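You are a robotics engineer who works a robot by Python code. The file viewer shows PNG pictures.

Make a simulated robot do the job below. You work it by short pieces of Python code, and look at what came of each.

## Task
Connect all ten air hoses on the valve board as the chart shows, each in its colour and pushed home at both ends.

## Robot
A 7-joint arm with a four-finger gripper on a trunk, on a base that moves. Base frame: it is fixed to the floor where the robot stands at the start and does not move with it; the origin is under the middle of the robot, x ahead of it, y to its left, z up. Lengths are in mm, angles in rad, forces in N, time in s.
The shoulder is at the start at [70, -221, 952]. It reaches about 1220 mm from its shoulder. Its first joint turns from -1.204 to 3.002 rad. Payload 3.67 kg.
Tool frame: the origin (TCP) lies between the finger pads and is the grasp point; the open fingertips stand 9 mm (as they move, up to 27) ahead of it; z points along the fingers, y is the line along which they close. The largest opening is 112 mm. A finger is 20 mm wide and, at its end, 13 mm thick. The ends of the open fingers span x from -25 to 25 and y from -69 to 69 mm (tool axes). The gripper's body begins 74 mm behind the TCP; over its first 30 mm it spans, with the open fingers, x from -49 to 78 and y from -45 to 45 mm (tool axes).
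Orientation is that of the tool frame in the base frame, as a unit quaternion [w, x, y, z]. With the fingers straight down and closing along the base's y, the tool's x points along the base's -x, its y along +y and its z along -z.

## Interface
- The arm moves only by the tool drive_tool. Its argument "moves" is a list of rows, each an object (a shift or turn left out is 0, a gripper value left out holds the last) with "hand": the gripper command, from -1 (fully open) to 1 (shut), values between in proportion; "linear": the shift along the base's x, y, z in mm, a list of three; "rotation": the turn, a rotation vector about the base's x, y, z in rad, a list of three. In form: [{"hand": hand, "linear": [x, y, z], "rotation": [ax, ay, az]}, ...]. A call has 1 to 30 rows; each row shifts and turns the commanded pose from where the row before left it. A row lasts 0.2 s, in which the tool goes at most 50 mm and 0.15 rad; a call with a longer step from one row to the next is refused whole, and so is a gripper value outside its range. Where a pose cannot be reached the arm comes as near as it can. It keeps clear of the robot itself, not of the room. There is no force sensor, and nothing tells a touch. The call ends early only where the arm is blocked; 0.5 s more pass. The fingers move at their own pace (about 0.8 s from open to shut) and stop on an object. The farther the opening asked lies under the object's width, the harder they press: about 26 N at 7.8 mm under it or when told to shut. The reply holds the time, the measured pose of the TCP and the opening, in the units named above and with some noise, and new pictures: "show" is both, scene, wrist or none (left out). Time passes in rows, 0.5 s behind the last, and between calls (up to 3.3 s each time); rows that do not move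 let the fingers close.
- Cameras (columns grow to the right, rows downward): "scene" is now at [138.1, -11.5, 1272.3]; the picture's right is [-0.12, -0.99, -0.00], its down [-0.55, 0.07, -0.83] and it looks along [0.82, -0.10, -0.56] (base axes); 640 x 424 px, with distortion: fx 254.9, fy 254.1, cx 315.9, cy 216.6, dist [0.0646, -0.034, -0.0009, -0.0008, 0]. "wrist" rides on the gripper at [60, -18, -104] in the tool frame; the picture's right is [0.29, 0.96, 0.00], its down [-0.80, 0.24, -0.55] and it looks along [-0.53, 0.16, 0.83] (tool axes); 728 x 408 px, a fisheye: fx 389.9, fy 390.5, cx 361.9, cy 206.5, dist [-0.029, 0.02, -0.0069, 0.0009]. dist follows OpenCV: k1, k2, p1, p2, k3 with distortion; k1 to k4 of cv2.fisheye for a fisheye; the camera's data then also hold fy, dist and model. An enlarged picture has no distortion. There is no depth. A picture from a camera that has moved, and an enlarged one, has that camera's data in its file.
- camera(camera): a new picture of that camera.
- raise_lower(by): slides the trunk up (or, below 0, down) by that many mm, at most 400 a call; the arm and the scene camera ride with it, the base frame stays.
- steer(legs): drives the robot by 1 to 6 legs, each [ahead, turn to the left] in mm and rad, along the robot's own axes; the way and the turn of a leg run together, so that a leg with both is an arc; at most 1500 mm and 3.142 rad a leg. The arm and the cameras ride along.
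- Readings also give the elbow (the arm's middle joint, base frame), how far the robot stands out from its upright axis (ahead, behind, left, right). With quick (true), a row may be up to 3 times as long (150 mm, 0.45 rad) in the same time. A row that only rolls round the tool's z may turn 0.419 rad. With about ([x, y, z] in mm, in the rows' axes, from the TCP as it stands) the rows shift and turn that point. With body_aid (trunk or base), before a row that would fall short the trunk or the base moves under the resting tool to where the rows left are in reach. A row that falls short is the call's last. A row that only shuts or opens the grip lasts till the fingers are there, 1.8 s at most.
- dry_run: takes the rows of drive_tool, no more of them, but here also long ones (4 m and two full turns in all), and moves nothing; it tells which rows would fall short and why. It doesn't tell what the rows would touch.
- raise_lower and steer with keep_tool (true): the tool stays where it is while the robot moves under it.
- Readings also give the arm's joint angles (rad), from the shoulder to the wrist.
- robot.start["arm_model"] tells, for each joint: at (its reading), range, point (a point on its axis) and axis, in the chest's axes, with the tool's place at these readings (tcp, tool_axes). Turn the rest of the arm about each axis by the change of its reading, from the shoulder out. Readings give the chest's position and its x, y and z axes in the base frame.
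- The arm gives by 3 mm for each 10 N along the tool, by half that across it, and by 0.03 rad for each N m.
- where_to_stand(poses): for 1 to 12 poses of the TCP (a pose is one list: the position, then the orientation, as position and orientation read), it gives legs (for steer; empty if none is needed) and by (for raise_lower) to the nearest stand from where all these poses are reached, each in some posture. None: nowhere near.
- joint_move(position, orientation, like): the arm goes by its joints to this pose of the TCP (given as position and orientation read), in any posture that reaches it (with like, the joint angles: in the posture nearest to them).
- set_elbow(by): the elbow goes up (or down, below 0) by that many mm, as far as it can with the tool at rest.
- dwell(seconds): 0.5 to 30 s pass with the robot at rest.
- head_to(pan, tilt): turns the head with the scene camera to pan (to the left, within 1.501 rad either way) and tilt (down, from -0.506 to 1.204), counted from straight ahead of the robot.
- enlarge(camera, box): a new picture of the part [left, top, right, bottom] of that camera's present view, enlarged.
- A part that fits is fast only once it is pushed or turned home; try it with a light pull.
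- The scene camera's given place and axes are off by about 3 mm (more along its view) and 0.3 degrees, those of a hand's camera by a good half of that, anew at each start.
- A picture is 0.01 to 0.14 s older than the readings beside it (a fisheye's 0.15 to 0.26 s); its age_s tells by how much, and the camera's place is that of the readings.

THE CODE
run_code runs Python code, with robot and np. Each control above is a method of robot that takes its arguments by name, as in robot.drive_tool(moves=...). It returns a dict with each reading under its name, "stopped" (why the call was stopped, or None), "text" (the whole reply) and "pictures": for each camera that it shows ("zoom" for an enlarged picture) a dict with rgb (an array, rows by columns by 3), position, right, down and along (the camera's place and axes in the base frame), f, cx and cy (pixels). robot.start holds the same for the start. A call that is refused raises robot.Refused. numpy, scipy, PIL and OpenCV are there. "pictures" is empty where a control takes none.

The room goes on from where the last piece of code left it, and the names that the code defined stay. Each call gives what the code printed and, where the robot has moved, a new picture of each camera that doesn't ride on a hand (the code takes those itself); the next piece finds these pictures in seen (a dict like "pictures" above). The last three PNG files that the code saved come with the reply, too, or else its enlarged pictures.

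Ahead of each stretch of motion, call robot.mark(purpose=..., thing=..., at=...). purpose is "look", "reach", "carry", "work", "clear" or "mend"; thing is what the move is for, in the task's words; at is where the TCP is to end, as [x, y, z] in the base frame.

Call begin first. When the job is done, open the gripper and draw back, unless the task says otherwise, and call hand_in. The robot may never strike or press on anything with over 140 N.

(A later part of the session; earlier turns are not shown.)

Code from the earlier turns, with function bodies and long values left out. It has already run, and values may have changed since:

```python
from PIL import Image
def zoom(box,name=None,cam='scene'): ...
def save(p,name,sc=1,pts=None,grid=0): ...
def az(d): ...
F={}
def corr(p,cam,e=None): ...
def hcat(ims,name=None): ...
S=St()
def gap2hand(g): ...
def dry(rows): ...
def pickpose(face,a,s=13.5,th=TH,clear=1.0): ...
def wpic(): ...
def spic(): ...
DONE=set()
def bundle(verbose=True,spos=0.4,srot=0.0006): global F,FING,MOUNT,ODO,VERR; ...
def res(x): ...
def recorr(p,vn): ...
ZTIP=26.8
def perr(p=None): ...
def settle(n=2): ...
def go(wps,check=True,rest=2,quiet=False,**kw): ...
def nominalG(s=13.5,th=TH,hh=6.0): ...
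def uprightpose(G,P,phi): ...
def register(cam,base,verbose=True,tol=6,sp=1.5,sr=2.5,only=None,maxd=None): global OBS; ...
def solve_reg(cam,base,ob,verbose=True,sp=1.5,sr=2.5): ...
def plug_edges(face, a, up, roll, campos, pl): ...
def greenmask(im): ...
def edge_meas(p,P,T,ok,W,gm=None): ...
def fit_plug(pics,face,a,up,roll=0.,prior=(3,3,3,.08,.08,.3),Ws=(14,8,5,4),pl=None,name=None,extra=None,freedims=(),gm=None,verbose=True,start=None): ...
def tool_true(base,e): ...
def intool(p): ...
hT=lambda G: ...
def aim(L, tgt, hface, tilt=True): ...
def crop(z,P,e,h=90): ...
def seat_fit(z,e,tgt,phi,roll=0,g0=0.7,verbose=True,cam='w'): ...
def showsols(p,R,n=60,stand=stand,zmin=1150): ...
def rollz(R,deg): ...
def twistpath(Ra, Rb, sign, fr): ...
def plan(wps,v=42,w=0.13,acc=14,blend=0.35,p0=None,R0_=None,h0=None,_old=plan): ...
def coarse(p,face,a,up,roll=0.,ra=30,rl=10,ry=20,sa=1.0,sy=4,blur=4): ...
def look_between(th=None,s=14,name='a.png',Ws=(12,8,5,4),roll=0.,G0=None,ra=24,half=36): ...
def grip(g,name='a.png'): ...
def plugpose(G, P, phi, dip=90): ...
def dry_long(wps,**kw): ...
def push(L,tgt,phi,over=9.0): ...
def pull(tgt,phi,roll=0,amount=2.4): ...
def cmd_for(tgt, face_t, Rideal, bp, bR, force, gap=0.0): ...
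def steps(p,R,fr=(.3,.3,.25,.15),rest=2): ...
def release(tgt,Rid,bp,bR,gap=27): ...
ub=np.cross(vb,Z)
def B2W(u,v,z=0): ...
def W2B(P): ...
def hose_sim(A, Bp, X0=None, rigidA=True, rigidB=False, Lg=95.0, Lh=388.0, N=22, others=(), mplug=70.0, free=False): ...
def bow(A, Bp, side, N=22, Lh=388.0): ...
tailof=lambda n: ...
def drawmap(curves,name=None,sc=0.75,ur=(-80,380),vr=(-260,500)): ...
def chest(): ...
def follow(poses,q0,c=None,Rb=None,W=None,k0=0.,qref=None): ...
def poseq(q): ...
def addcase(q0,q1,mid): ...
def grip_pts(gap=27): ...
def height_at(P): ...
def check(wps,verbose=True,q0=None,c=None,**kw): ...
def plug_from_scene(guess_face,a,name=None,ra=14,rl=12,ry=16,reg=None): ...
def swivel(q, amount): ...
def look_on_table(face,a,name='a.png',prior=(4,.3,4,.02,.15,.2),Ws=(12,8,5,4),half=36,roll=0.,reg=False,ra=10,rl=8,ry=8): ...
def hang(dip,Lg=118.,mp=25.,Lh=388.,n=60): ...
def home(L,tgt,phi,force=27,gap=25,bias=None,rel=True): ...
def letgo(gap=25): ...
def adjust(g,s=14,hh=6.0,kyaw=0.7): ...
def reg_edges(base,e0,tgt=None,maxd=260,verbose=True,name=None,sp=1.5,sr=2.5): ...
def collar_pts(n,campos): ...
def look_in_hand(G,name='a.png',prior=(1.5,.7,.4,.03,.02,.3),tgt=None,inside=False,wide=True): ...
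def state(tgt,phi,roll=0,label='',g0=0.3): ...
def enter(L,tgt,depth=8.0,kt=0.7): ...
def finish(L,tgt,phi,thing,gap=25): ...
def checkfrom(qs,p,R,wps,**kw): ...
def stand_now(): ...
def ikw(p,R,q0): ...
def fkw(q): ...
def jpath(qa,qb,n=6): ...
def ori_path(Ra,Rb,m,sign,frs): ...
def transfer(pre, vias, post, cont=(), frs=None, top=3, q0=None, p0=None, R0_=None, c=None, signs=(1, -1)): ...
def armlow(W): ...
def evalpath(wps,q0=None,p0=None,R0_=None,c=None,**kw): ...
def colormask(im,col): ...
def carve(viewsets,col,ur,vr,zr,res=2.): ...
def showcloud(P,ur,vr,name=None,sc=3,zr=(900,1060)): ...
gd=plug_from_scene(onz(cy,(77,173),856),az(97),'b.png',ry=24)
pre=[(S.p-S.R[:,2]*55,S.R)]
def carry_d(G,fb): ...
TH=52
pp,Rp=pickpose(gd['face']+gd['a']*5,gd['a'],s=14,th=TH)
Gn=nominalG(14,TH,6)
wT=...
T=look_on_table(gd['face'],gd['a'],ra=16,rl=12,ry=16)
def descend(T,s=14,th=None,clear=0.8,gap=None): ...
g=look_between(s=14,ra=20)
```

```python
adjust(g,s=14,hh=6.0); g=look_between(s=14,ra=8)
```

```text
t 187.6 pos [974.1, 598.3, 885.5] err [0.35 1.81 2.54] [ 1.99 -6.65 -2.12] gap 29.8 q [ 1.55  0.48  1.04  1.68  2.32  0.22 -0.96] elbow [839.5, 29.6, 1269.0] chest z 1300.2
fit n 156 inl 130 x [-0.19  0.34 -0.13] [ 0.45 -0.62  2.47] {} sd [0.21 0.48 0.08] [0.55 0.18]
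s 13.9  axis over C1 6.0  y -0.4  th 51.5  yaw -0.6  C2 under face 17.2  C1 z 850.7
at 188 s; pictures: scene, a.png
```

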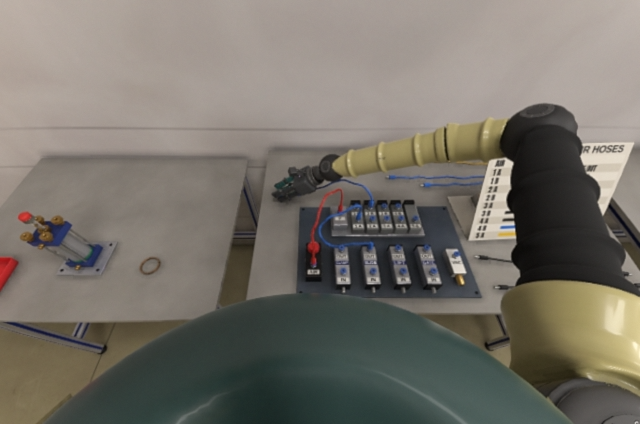

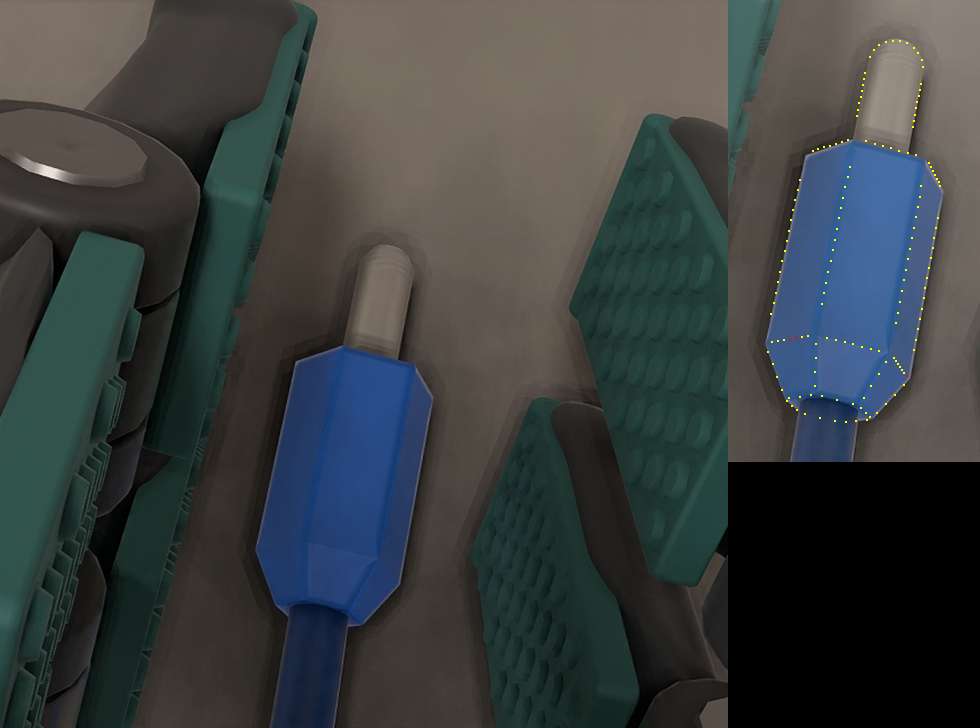

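```python
G=grip(g,name='d.png'); fb=S.p+S.R@G['face']; wc=carry_d(G,fb); wc[-1]=plugpose(G,F['CLAMP OUT']-33*ub+[0,0,19],276.5)
print(evalpath(wc,v=44,acc=14)[2],dry_long(wc,v=44,w=0.148,acc=14))
robot.mark(purpose='carry',thing='blue air hose to CLAMP OUT',at=uprightpose(G,F['CLAMP OUT'],276.5)[0].tolist())
go(wc,v=44,w=0.148,acc=12)
L=look_in_hand(G,tgt='CLAMP OUT'); zoom([280,170,420,290],'b.png');
```

```text
t 188.6 pos [973.5, 596.6, 886.2] err [-0.25  0.11  3.24] [ 1.99 -6.65 -2.12] gap 15.4 q [ 1.54  0.48  1.05  1.68  2.32  0.22 -0.96] elbow [838.0, 28.3, 1265.8] chest z 1300.2
fit n 94 inl 78 x [ 0.02  0.19 -0.06] [ 0.03 -0.27 -2.05] {} sd [0.17 0.43 0.09] [0.54 0.21]
s 14.4 hh 6.2 y -0.1 th 51.5 C2 under 16.7
{'rows': 32, 'miss': 0.1, 'chart': 184, 'low': 1, 'mar': 0.04, 'dq': 0.22, 'elbow': [733, -87, 1507]} (32, 2, 'every row is in reach')
t 196.4 pos [718.8, 343.2, 952.5] err [-0.39  2.59  1.73] [-2.22  5.16  3.9 ] gap 15.4 q [ 2.18  0.67  0.31  2.4  -0.29 -0.01 -1.61] elbow [735.4, -84.6, 1508.6] chest z 1303.1
edges ['CLAMP IN 24/34', 'CLAMP OUT 46/55', 'SLIDE IN 50/61', 'P 19/31', 'AIR 3/5'] e [-0.7  -0.6   0.56 -0.25 -0.87  1.71]
fit n 97 inl 81 x [ 0.02 -0.03  0.03] [0.27 0.27 0.37] {} sd [0.17 0.43 0.09] [0.54 0.19]
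holes 2 tool-cmd [-1.93  2.01  1.67] [2.02 2.82 1.94] | tilt [-0.4  -0.18] th 51.2
tip - hole [-34.99  -1.8    8.52] face above collar 20.72
at 196 s; pictures: scene, d.png, a.png, b.png
```

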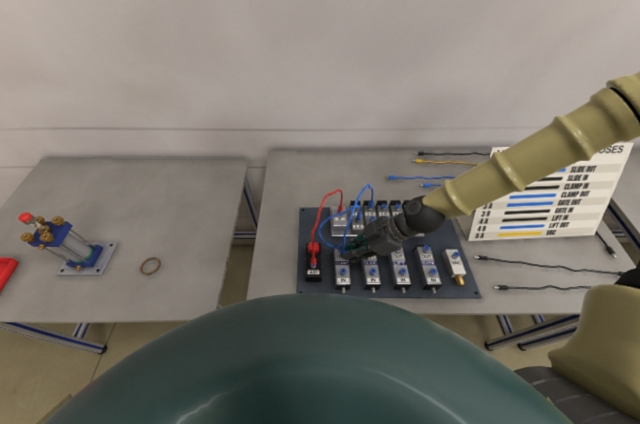

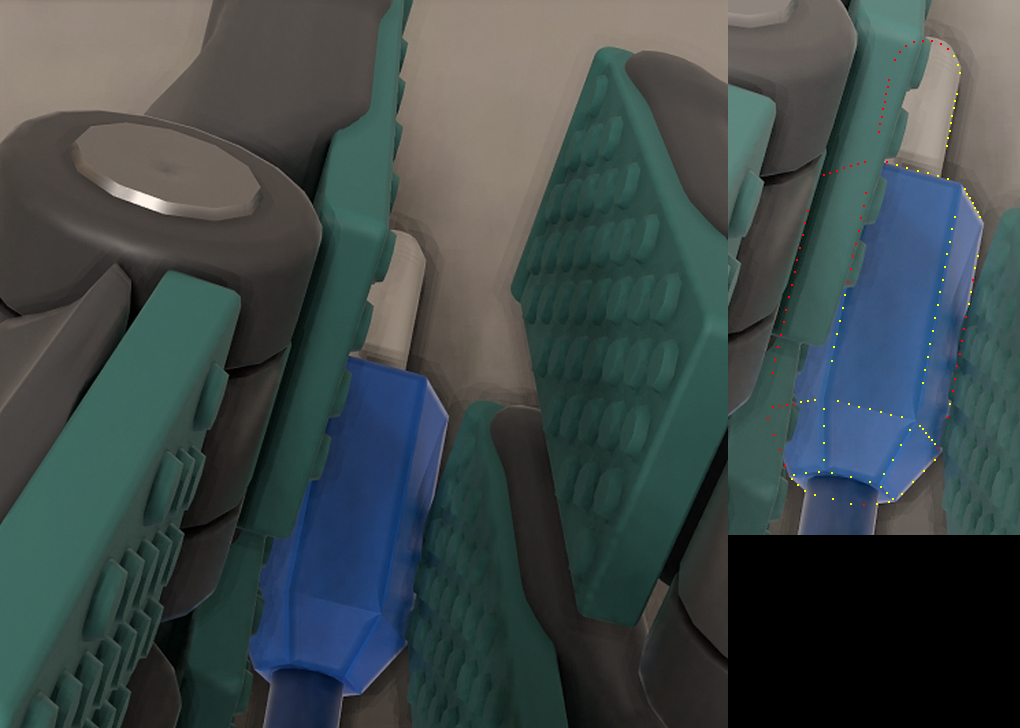

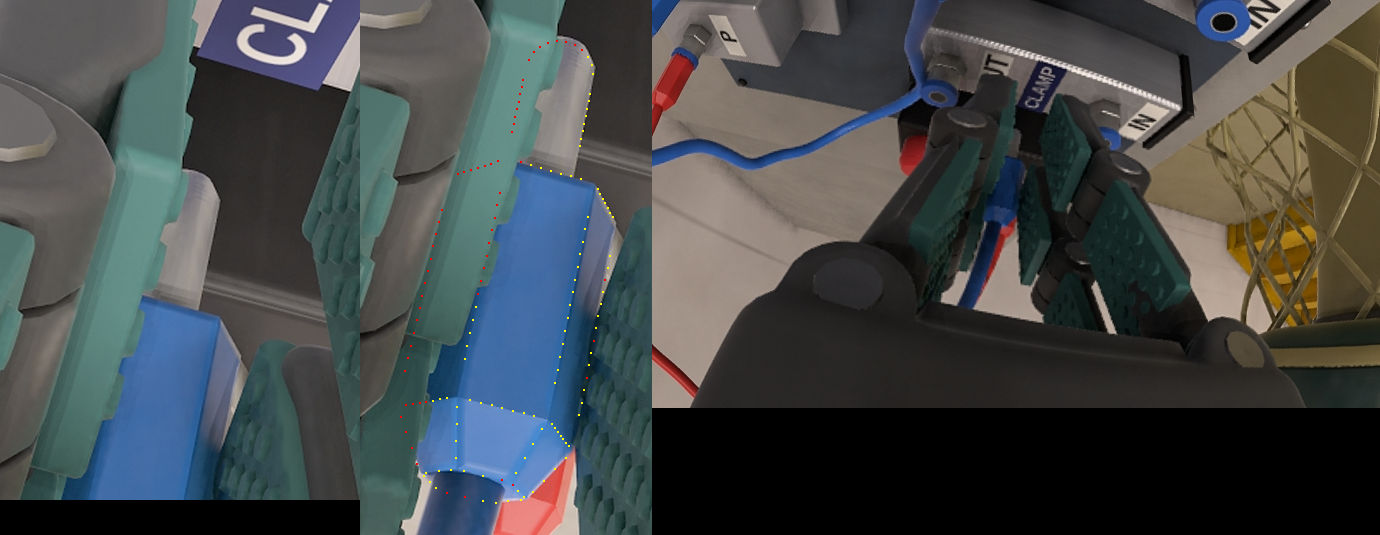

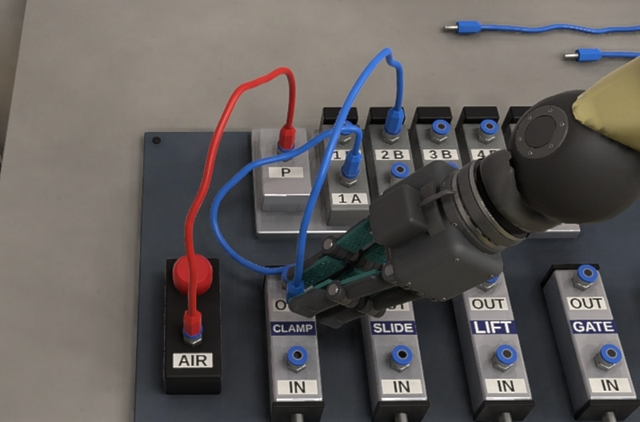

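```python
import inspect
s=spic(); save(s,'s.png',2); z=zoom([260,130,420,290],'z.png'); w=wpic(); save(w,'w.png',1.5)
print({k:np.round(v,1) for k,v in F.items()})
```

```text
{'CLAMP IN': array([675. , 365.8, 912. ]), 'CLAMP OUT': array([748.6, 374.3, 912. ]), 'SLIDE IN': array([684.8, 281.4, 912. ]), 'SLIDE OUT': array([758.4, 289.9, 912. ]), 'LIFT IN': array([694.5, 196.9, 912. ]), 'LIFT OUT': array([768.1, 205.4, 912. ]), 'GATE IN': array([704.2, 112.5, 912. ]), 'GATE OUT': array([777.8, 120.9, 912. ]), '1A': array([858.9, 326.5, 919.9]), '1B': array([908.5, 332.1, 919.9]), '2A': array([864.2, 280.8, 919.9]), '2B': array([913.8, 286.5, 919.9]), '3A': array([869.4, 235.2, 919.9]), '3B': array([919.1, 240.8, 919.9]), '4A': array([874.7, 189.5, 919.9]), '4B': array([924.3, 195.1, 919.9]), '5A': array([879.9, 143.8, 919.9]), 'P': array([882.1, 386.5, 919.9]), 'AIR': array([687.2, 452.8, 916. ]), 'VAC': array([769.6,  34.3, 905.9])}
at 196 s; pictures: s.png, z.png, w.png
```

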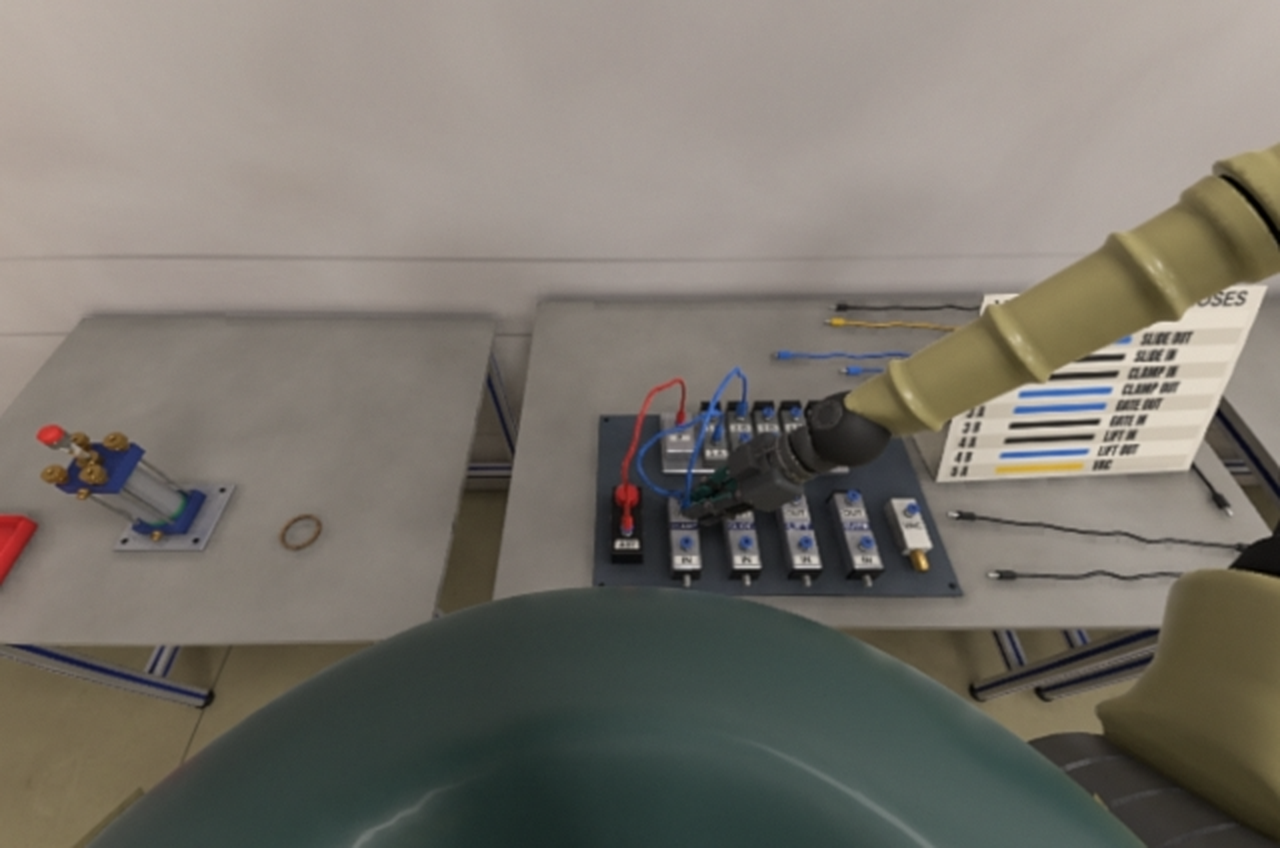

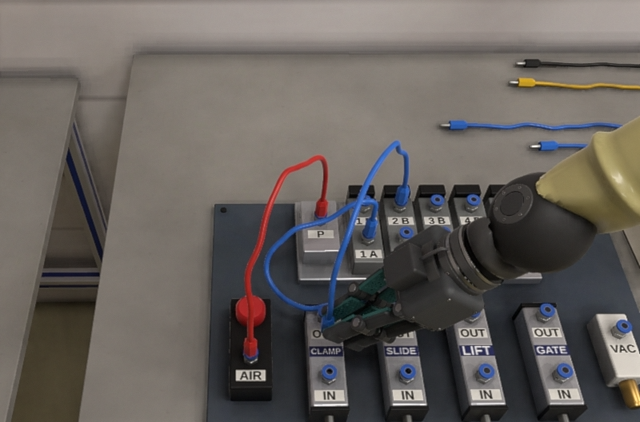

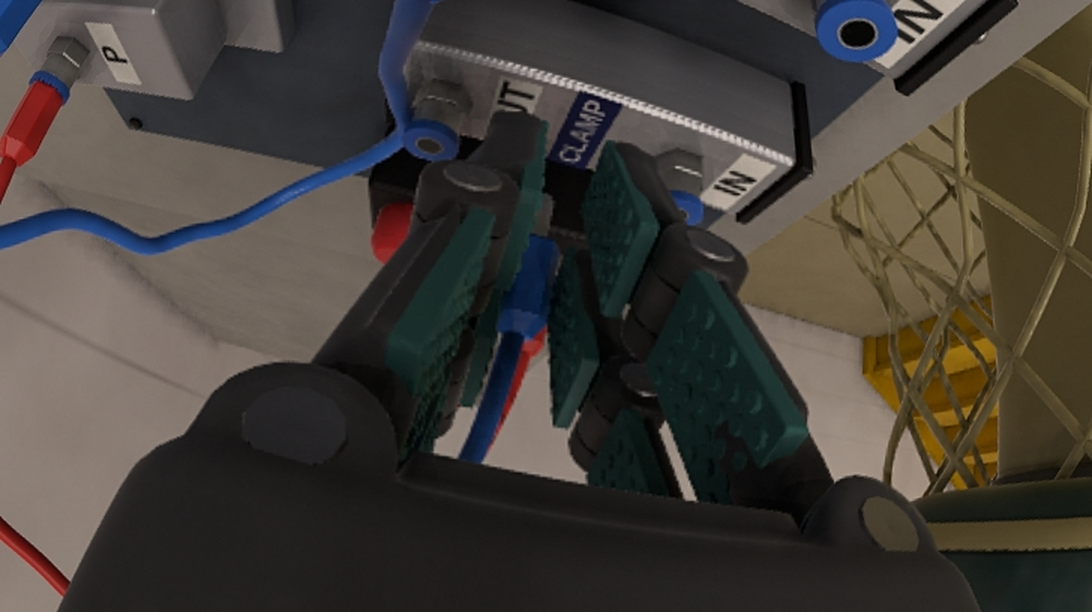

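```python
def finish(L,tgt,phi,thing,gap=25,force=24,thr=0.9):
    i1=home(L,tgt,phi,force=force)
    if S.gap<thr:
        robot.mark(purpose='clear',thing=thing,at=(S.p-S.R[:,2]*60).tolist()); i2=letgo(gap); hcat([i1,i2,Image.fromarray(S.w['rgb'])],'a.png')
    else: print('NOT HOME'); hcat([i1,Image.fromarray(S.w['rgb'])],'a.png')
G=dict(L['g']); d=F['CLAMP OUT']-L['tip']; hf=(L['tp']+L['tR']@G['face'])[2]-F['CLAMP OUT'][2]; print(d,hf)
dz=17.8-hf
robot.mark(purpose='carry',thing='blue hose plug to CLAMP OUT',at=(S.p+[d[0],d[1],-hf]).tolist())
go([(S.p+np.array([d[0]*0.15,d[1]*0.15,dz]),S.R),(S.p+np.array([d[0],d[1],dz]),S.R)],v=14,acc=6)
L=look_in_hand(G,tgt='CLAMP OUT')
```

```text
[34.99  1.8  -8.52] 20.721736593610785
t 197.6 pos [750.8, 343.0, 949.8] err [-3.38  0.59  1.95] [-1.64  3.    1.71] gap 15.4 q [ 2.16  0.68  0.34  2.33 -0.29 -0.07 -1.59] elbow [735.3, -86.5, 1501.5] chest z 1301.7
edges ['CLAMP IN 24/56', 'CLAMP OUT 20/29', 'SLIDE IN 24/60', 'P 23/33'] e [ 0.86 -0.72  2.1   0.72 -0.62  0.91]
fit n 103 inl 83 x [ 0.2  -0.25 -0.03] [ 0.48 -0.    0.53] {} sd [0.2  0.47 0.09] [0.57 0.2 ]
holes 2 tool-cmd [-1.94  0.33  2.19] [0.1  4.9  4.61] | tilt [-0.46 -0.77] th 50.8
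tip - hole [-0.12 -1.68  5.88] face above collar 18.08
at 198 s; pictures: scene, a.png
```

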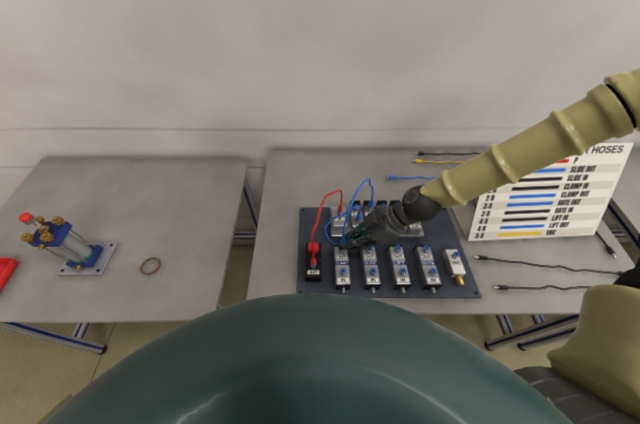

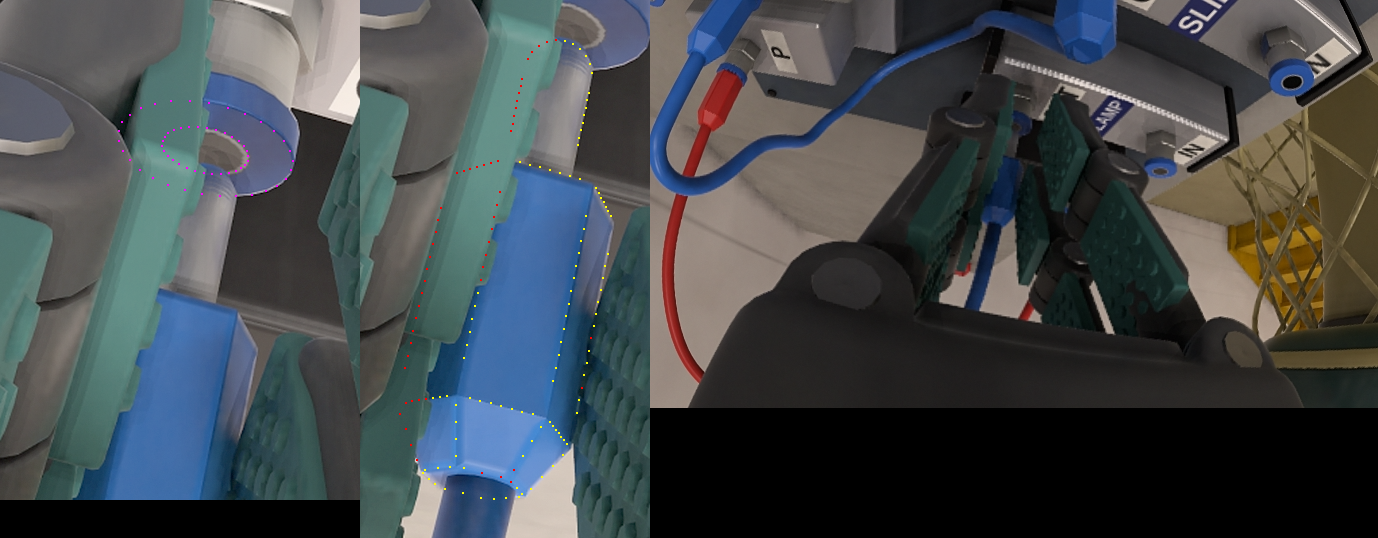

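```python
G=dict(L['g']); robot.mark(purpose='work',thing='blue hose plug into CLAMP OUT',at=(S.p+[0,1.7,-18]).tolist())
enter(L,'CLAMP OUT'); L=look_in_hand(G,tgt='CLAMP OUT',inside=True)
```

```text
t 199.1 pos [752.2, 344.2, 940.9] err [-2.11  0.11  3.12] [5.44 4.26 3.43] gap 15.4 q [ 2.14  0.68  0.35  2.32 -0.29 -0.07 -1.6 ] elbow [741.5, -87.7, 1496.0] chest z 1301.8
edges ['CLAMP IN 38/52', 'CLAMP OUT 16/21', 'SLIDE IN 26/61', 'P 21/33'] e [-0.37 -1.3   1.73  1.45 -0.38  1.3 ]
fit n 90 inl 79 x [ 0.12 -0.29  0.06] [ 0.36 -0.03  0.07] {} sd [0.19 0.47 0.09] [0.6  0.22]
holes 2 tool-cmd [-1.86 -0.09  4.82] [4.89 4.63 3.48] | tilt [-0.37 -0.85] th 50.4
tip - hole [ 0.05 -0.12 -1.56] face above collar 10.64
at 199 s; pictures: scene, a.png
```

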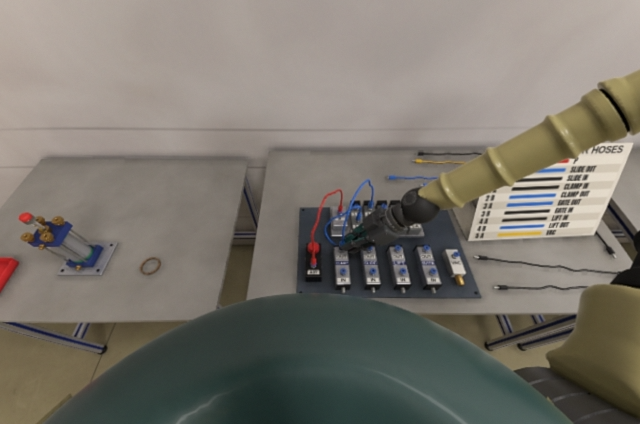

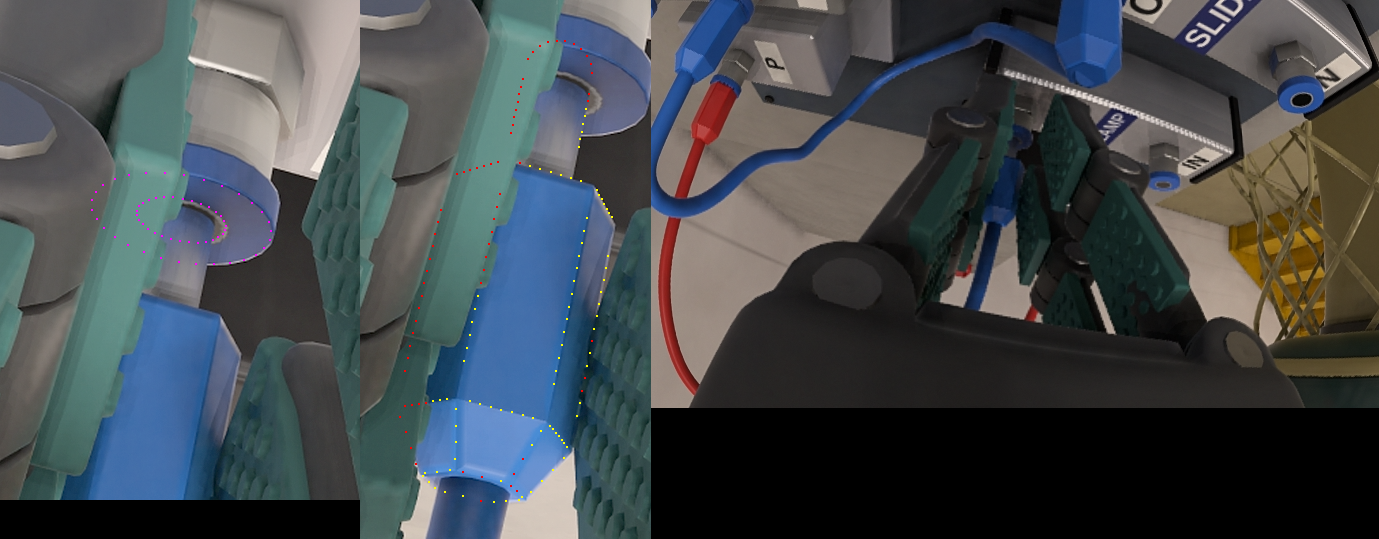

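```python
finish(L,'CLAMP OUT',276.5,'blue hose plug in CLAMP OUT',gap=25)
```

```text
t 200.6 pos [752.4, 344.5, 930.5] err [-1.71 -1.11  8.09] [19.03  0.79  3.03] gap 15.4 q [ 2.12  0.67  0.35  2.31 -0.3  -0.05 -1.6 ] elbow [746.8, -84.2, 1488.5] chest z 1301.8
push gap -0.03 inl 69 tool-cmd [-1.92 -1.21  8.94] rot [18.93  0.55  4.07] face in tool [-11.55  -0.05  33.85]
t 201.9 pos [753.0, 344.2, 928.9] err [-1.09 -0.22  2.48] [ 0.37 -0.32  7.86] gap 24.8 q [ 2.11  0.67  0.35  2.31 -0.3  -0.05 -1.6 ] elbow [747.1, -80.7, 1487.7] chest z 1303.0
released gap 0.00 inl 106 tool-cmd [-1.74  0.72  3.52] rot [0.12 0.08 6.85] face in tool [-11.93  -0.    32.3 ]
at 202 s; pictures: scene, a.png
```

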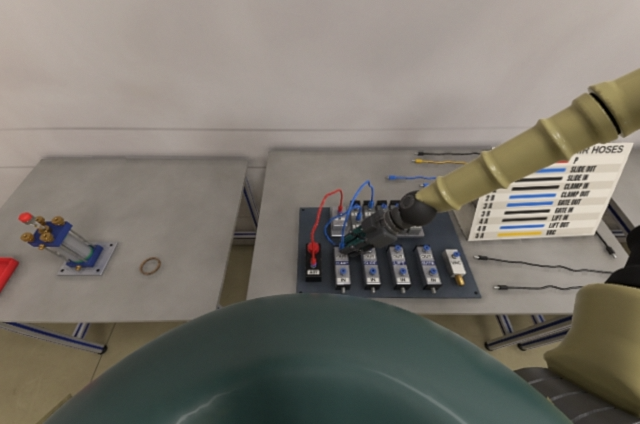

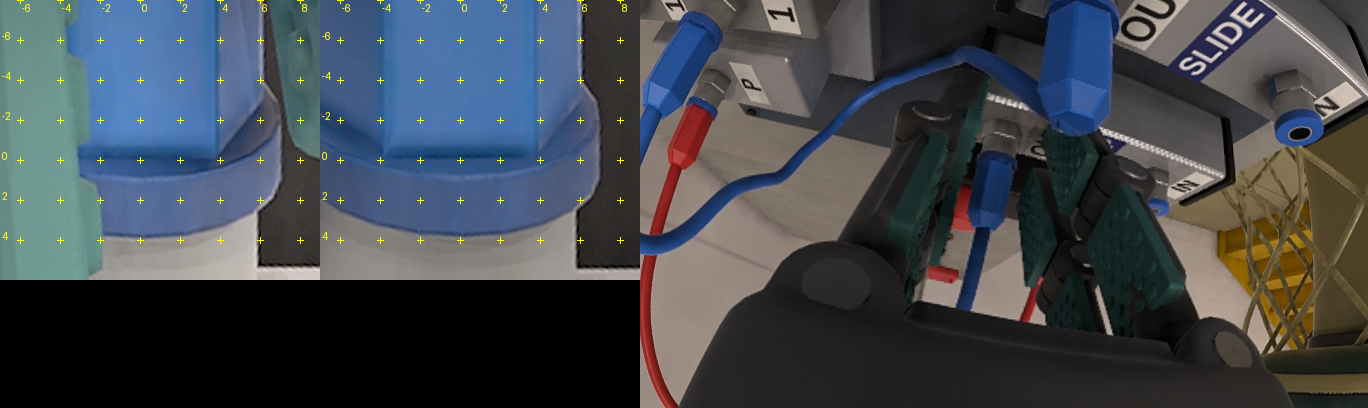

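```python
print(DONE, ZTIP, S.last['text'][:900])
gK2=plug_from_scene([797,-55,856],az(92),'k2.png'); gK3=plug_from_scene([705,-90,856],az(92),'k3.png')
print(W2B(gK2['face']),W2B(gK3['face']))
z=zoom([430,200,640,330],'z.png')
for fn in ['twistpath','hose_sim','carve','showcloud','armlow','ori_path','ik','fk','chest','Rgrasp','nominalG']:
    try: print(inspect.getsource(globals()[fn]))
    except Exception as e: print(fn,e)
```

```text
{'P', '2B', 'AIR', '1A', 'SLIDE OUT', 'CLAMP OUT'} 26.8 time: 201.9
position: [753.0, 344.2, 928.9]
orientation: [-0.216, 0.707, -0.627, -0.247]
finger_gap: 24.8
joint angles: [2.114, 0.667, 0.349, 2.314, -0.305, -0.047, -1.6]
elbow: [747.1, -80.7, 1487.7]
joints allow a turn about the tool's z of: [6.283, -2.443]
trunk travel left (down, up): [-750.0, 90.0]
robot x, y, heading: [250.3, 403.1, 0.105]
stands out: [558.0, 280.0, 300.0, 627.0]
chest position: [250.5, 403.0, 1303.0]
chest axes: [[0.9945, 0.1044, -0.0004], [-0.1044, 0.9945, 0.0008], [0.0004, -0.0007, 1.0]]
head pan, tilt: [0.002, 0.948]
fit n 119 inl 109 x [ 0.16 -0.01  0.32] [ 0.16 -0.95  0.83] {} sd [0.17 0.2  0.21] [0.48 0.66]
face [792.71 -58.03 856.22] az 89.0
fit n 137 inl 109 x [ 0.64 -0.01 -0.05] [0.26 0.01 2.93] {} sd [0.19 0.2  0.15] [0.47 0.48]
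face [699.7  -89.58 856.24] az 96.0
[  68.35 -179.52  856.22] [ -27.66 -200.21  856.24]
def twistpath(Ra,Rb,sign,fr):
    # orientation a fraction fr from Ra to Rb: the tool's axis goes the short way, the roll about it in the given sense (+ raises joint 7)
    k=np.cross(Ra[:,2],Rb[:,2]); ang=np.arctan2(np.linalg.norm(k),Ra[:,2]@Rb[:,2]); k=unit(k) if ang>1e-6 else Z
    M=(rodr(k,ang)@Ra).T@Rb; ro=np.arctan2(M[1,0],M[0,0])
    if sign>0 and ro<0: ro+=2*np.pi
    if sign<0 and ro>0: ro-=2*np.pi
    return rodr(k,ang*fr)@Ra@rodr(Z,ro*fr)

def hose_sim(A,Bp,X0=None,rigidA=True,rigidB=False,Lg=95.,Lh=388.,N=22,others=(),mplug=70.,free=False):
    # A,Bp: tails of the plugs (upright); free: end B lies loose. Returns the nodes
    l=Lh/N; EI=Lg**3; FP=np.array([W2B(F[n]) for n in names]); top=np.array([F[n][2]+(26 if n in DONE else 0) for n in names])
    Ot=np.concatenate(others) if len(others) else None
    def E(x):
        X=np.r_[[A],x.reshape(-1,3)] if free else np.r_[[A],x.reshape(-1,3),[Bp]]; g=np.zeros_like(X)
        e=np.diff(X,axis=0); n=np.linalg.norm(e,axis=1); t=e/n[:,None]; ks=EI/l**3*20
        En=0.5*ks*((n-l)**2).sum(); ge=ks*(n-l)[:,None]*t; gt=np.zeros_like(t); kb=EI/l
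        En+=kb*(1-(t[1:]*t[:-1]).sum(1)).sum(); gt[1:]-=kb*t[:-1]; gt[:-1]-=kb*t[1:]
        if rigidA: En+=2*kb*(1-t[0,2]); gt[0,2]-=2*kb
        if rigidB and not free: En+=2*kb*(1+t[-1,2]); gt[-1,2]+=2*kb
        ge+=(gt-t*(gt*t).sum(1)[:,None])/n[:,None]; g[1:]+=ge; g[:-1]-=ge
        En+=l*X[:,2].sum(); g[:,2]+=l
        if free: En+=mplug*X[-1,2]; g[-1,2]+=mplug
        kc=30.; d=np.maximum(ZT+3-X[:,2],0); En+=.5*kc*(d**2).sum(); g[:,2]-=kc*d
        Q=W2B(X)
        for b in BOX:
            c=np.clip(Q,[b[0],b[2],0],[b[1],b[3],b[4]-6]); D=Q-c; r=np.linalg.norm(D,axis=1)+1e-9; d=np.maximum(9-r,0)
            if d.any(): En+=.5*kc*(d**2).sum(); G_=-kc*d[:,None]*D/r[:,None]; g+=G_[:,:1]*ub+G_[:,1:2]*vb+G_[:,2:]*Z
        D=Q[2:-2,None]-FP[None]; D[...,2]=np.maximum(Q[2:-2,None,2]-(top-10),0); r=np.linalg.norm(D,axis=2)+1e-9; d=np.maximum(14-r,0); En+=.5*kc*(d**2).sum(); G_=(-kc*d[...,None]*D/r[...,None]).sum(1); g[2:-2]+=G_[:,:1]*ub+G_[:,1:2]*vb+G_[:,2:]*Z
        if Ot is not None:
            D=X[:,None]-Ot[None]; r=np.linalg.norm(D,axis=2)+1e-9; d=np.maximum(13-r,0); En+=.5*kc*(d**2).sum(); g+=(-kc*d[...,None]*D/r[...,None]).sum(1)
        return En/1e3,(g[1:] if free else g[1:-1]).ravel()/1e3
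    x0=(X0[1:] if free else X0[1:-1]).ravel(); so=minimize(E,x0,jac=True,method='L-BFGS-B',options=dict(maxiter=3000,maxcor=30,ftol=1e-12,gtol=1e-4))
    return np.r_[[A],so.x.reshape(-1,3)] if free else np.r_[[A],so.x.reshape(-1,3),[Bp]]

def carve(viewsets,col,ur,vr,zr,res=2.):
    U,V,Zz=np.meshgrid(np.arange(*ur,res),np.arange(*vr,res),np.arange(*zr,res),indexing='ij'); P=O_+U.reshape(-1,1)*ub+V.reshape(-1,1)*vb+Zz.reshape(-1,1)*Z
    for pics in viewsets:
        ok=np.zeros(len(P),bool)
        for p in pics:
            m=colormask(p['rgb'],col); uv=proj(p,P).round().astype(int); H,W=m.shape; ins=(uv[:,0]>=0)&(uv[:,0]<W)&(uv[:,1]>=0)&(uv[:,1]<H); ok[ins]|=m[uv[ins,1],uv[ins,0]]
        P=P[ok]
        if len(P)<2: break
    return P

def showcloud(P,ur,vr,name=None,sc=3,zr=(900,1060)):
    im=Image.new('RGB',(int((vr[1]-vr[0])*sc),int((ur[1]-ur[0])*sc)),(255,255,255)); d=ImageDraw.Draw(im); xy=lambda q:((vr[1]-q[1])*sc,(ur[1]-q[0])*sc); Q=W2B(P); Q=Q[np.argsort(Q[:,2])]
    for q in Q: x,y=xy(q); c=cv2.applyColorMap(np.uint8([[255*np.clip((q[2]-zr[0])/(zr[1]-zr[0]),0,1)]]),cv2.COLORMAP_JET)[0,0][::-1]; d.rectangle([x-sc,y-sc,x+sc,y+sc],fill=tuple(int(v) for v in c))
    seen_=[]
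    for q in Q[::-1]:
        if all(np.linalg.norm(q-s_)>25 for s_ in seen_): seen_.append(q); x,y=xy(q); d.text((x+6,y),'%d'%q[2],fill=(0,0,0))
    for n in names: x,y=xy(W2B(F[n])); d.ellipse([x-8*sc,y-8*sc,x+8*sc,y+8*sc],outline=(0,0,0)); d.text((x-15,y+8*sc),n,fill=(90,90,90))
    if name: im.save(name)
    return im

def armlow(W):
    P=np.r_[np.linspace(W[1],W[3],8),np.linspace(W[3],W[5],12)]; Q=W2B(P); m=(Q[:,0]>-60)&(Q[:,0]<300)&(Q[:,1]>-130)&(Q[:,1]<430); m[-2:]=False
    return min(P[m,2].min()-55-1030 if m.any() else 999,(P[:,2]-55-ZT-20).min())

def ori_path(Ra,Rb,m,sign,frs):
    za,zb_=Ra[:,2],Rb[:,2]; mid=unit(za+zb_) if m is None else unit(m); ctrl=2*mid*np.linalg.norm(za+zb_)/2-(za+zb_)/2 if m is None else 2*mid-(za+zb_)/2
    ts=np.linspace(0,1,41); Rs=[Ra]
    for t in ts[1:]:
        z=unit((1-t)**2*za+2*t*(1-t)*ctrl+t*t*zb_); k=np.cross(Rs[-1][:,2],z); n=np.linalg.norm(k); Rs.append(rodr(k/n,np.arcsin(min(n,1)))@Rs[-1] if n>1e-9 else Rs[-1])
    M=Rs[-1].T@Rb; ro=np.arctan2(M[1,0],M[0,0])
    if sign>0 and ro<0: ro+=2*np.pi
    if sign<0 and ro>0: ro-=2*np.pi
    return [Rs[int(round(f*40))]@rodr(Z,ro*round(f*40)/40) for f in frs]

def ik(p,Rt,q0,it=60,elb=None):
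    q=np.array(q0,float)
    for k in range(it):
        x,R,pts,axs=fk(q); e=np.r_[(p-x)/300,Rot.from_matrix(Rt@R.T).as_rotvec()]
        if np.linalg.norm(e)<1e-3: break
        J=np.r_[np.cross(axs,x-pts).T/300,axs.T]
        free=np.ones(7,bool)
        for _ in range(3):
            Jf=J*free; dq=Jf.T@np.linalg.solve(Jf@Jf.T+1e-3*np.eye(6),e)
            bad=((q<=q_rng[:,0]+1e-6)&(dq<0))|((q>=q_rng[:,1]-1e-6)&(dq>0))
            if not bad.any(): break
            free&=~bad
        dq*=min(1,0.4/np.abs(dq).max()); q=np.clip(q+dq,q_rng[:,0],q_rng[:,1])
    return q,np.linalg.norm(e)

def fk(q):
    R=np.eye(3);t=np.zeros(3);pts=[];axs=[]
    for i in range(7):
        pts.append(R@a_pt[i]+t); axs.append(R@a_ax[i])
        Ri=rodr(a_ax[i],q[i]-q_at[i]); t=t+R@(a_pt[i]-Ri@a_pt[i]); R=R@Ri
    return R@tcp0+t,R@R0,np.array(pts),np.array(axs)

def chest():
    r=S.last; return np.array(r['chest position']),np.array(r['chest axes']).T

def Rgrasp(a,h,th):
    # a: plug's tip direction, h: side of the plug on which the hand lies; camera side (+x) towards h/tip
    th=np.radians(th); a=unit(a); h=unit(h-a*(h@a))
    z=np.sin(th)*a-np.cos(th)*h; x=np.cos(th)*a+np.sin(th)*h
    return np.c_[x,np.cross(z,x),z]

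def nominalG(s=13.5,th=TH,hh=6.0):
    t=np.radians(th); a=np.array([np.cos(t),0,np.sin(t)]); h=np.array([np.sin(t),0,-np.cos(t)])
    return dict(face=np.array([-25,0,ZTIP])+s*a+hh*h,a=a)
at 202 s; pictures: k2.png, k3.png, z.png
```

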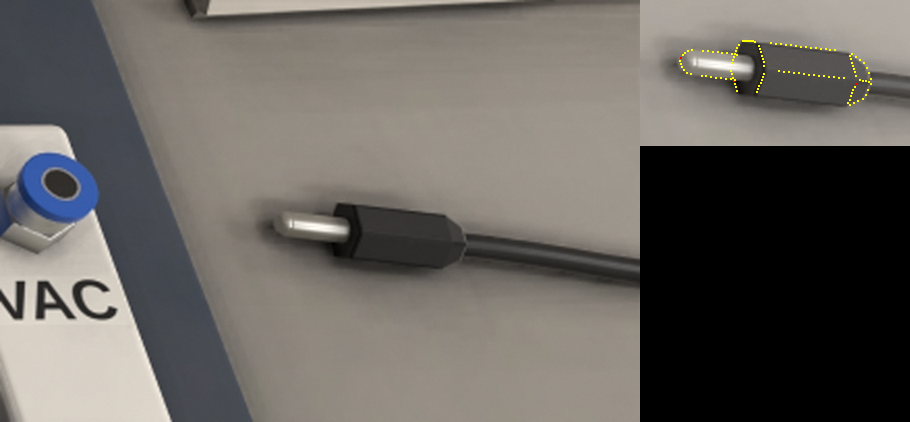

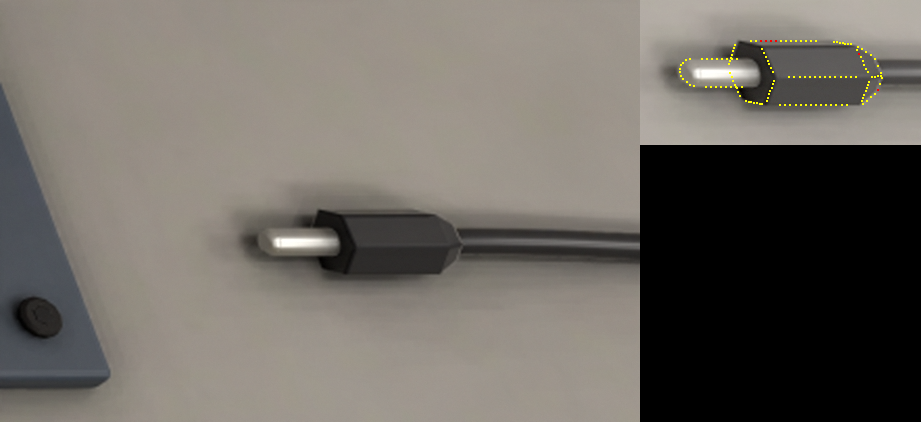

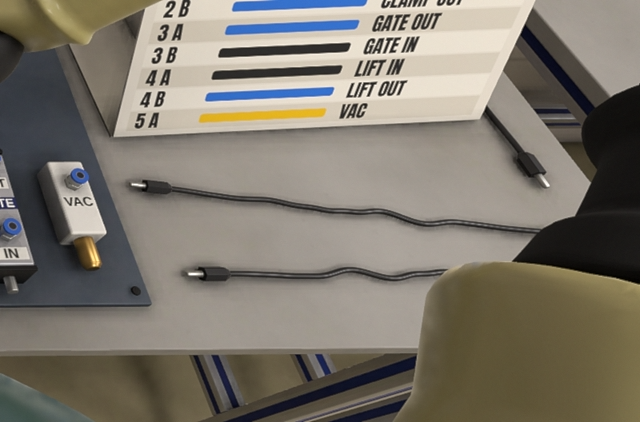

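```python
TH=58; Gn=nominalG(14,TH,6); fK,aK=gK2['face'],gK2['a']
pp,Rp=pickpose(fK,aK,s=14,th=TH)
def carry_c(G):
    return [plugpose(G,P,ph,dp) for P,ph,dp in [((793,-48,905),89,6),((800,20,1080),92,36),((830,120,1235),105,55),((900,200,1265),142,58),((965,265,1225),180,60),((960,262,1120),186.5,70),((905,255,1010),186.5,84),(F['2A']+[3,-12,40],186.5,90),(F['2A']+[0,0,24],186.5,90)]]
cont=[[(pp,Rp)]+carry_c(Gn)]
pre=[(S.p-S.R[:,2]*55,S.R),(S.p-S.R[:,2]*125,S.R)]
wps=transfer(pre,[(760,130,1080)],[(pp+[0,10,110],Rp),(pp+[0,0,50],Rp)],cont=cont,top=5)
```

```text
90 1 None [ 2.26  0.77 -0.53  1.78  0.71 -1.21  0.19] {'rows': 28, 'miss': 0.1, 'chart': 97, 'low': 97, 'mar': 0.16, 'dq': 0.13, 'elbow': [680, -151, 1507]} [{'rows': 29, 'miss': 0.1, 'chart': 77, 'low': 89, 'mar': 0.04, 'dq': 0.26, 'elbow': [753, 154, 1623]}]
93 1 [-0.16  0.83 -0.53] [ 2.24  0.75 -0.54  1.78  0.73 -1.23  0.17] {'rows': 28, 'miss': 0.1, 'chart': 97, 'low': 97, 'mar': 0.16, 'dq': 0.13, 'elbow': [688, -143, 1507]} [{'rows': 29, 'miss': 0.1, 'chart': 77, 'low': 89, 'mar': 0.02, 'dq': 0.26, 'elbow': [755, 140, 1619]}]
96 1 [ 0.18  0.54 -0.82] [ 2.28  0.79 -0.52  1.78  0.68 -1.2   0.22] {'rows': 29, 'miss': 0.1, 'chart': 97, 'low': 97, 'mar': 0.08, 'dq': 0.13, 'elbow': [671, -160, 1507]} [{'rows': 29, 'miss': 0.1, 'chart': 77, 'low': 89, 'mar': 0.06, 'dq': 0.25, 'elbow': [752, 170, 1626]}]
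96 1 [-0.26  0.88 -0.41] [ 2.23  0.73 -0.55  1.78  0.76 -1.25  0.15] {'rows': 29, 'miss': 0.1, 'chart': 97, 'low': 97, 'mar': 0.16, 'dq': 0.13, 'elbow': [696, -135, 1506]} [{'rows': 29, 'miss': 0.1, 'chart': 77, 'low': 89, 'mar': 0.0, 'dq': 0.27, 'elbow': [756, 129, 1616]}]
97 1 [-0.25  0.53 -0.81] [ 2.22  0.73 -0.55  1.78  0.76 -1.25  0.15] {'rows': 29, 'miss': 0.1, 'chart': 97, 'low': 97, 'mar': 0.16, 'dq': 0.13, 'elbow': [697, -134, 1506]} [{'rows': 29, 'miss': 0.2, 'chart': 77, 'low': 89, 'mar': 0.0, 'dq': 0.27, 'elbow': [756, 129, 1616]}]
at 202 s; pictures: none, as the robot has not moved
```

```python
robot.mark(purpose='clear',thing='blue hose plug in CLAMP OUT',at=wps[1][0].tolist())
go(wps[:2],rest=1)
w=wpic(); save(w,'w.png',1.5); z=zoom([260,130,420,290],'z.png')
```

```text
t 203.8 pos [762.1, 267.0, 1026.5] err [-1.21 -0.54  1.95] [ 0.37 -0.32  7.86] gap 24.8 q [ 2.47  0.78  0.15  2.36 -0.26 -0.3  -1.66] elbow [643.1, -145.4, 1569.3] chest z 1301.4
at 204 s; pictures: scene, w.png, z.png
```

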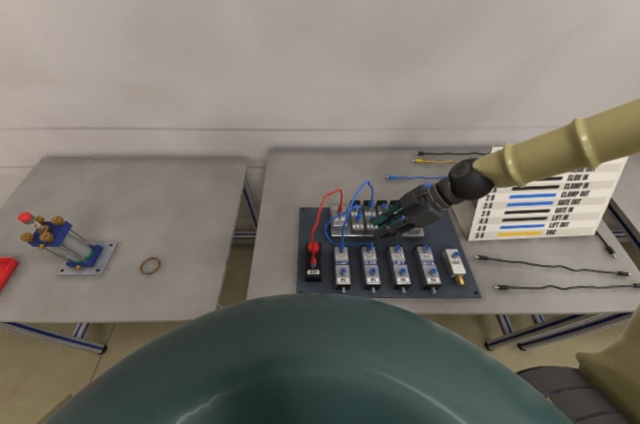

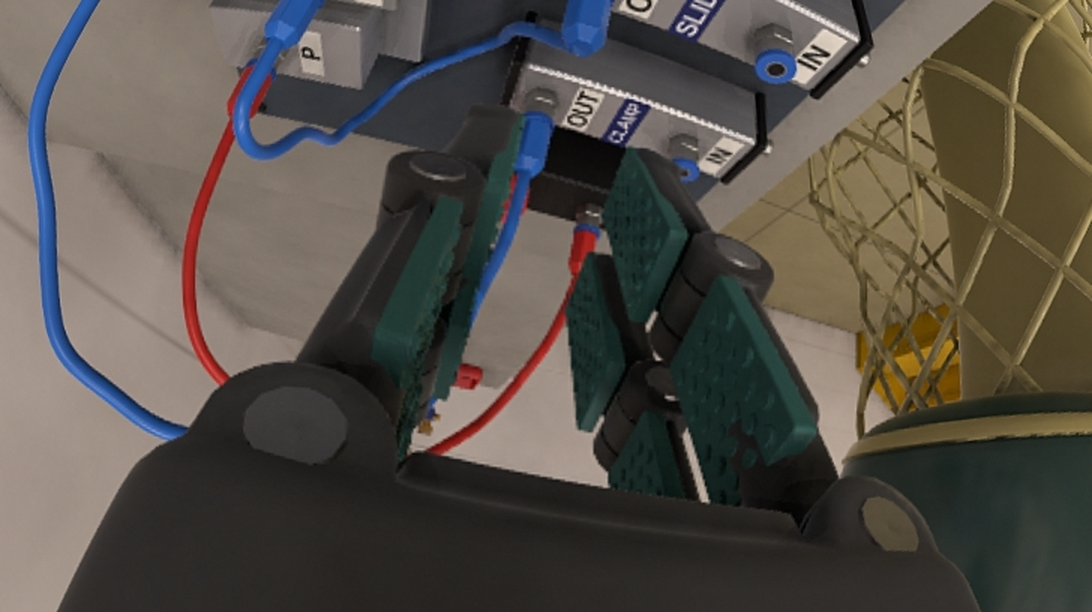

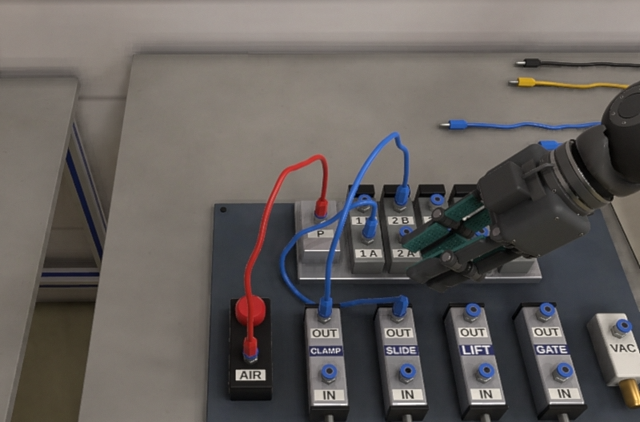

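```python
s=spic(); es=register('scene',s,verbose=False); ew=register('wrist',w)
zs=corr(z,'s',es); cw=corr(w,'w',ew)
P=carve([[zs],[cw]],'blue',(20,280),(100,400),(900,1150),res=2.5); print(len(P))
showcloud(P,(-20,280),(-20,420),'c.png',sc=2,zr=(900,1120));
```

```text
reg wrist 1 ['SLIDE IN'] e [-1.47 -0.32  0.67 -0.44  0.69  0.52] rms 0.04
3568
at 204 s; pictures: c.png
```

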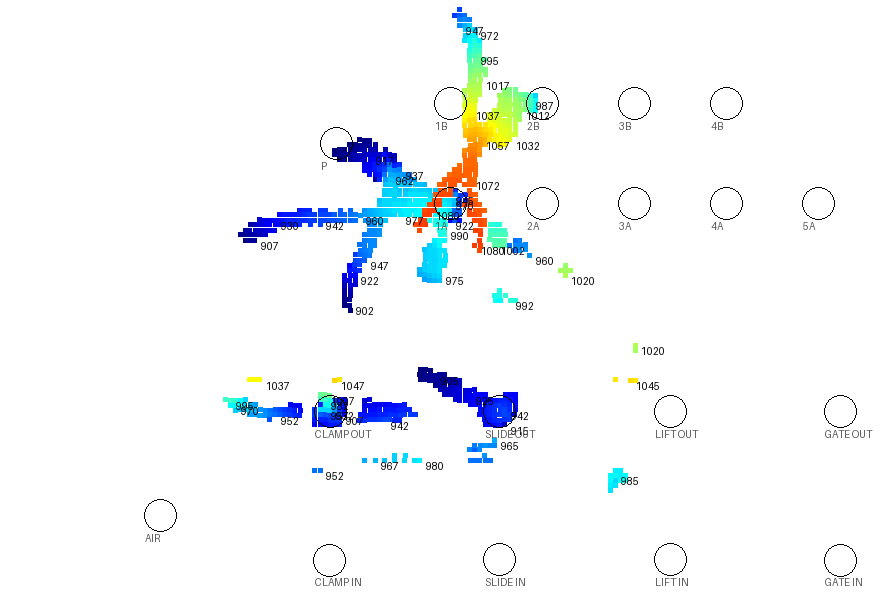

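```python
robot.mark(purpose='reach',thing='black hose for 2A - CLAMP IN',at=pp.tolist())
rest_=wps[2:]; rest_[1]=(rest_[1][0],rest_[1][1],gap2hand(28))
print([len(x) for x in rest_], evalpath([x[:2] for x in rest_])[2])
go(rest_,v=46,w=0.148,acc=16)
T=look_on_table(fK,aK,ra=6,rl=6,ry=6)
```

```text
[2, 3, 2, 2, 2, 2, 2, 2, 2] {'rows': 26, 'miss': 0.1, 'chart': 97, 'low': 129, 'mar': 0.16, 'dq': 0.11, 'elbow': [691, -141, 1507]}
t 210.2 pos [792.4, -79.4, 939.2] err [0.12 2.1  3.1 ] [ 0.37 -2.36 -0.79] gap 28.7 q [ 2.24  0.73 -0.55  1.79  0.74 -1.24  0.16] elbow [686.3, -135.9, 1512.6] chest z 1301.3
fit n 151 inl 122 x [-0.17 -0.21 -0.25] [-0.58 -1.83  2.45] {} sd [0.13 0.28 0.05] [0.48 0.18]
face [792.52 -56.19 855.92] az 88.8 dip 0.4 tool-cmd [-0.96  2.42  2.81] [-2.85 -2.21  2.32]
at 210 s; pictures: scene, a.png
```

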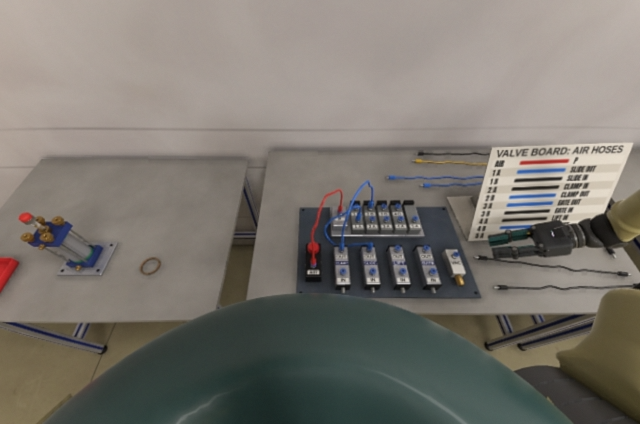

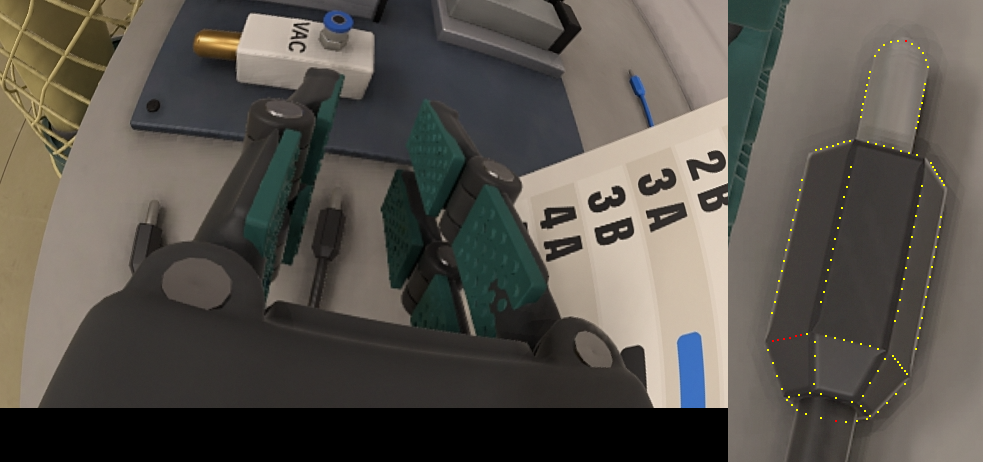

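```python
descend(T,s=14,clear=0.8); g=look_between(s=14,ra=5)
```

```text
t 211.7 pos [792.6, -80.9, 885.4] err [-0.38  1.18  2.31] [-0.54 -2.39 -2.38] gap 28.7 q [ 2.13  0.79 -0.46  1.73  0.76 -1.2   0.14] elbow [698.5, -155.4, 1463.3] chest z 1301.2
fit n 154 inl 123 x [ 0.11 -0.13 -0.31] [-0.23 -0.    1.95] {} sd [0.33 0.58 0.1 ] [0.58 0.19]
s 13.1  axis over C1 5.6  y 0.2  th 58.2  yaw -0.0  C2 under face 13.2  C1 z 849.5
at 212 s; pictures: scene, a.png
```

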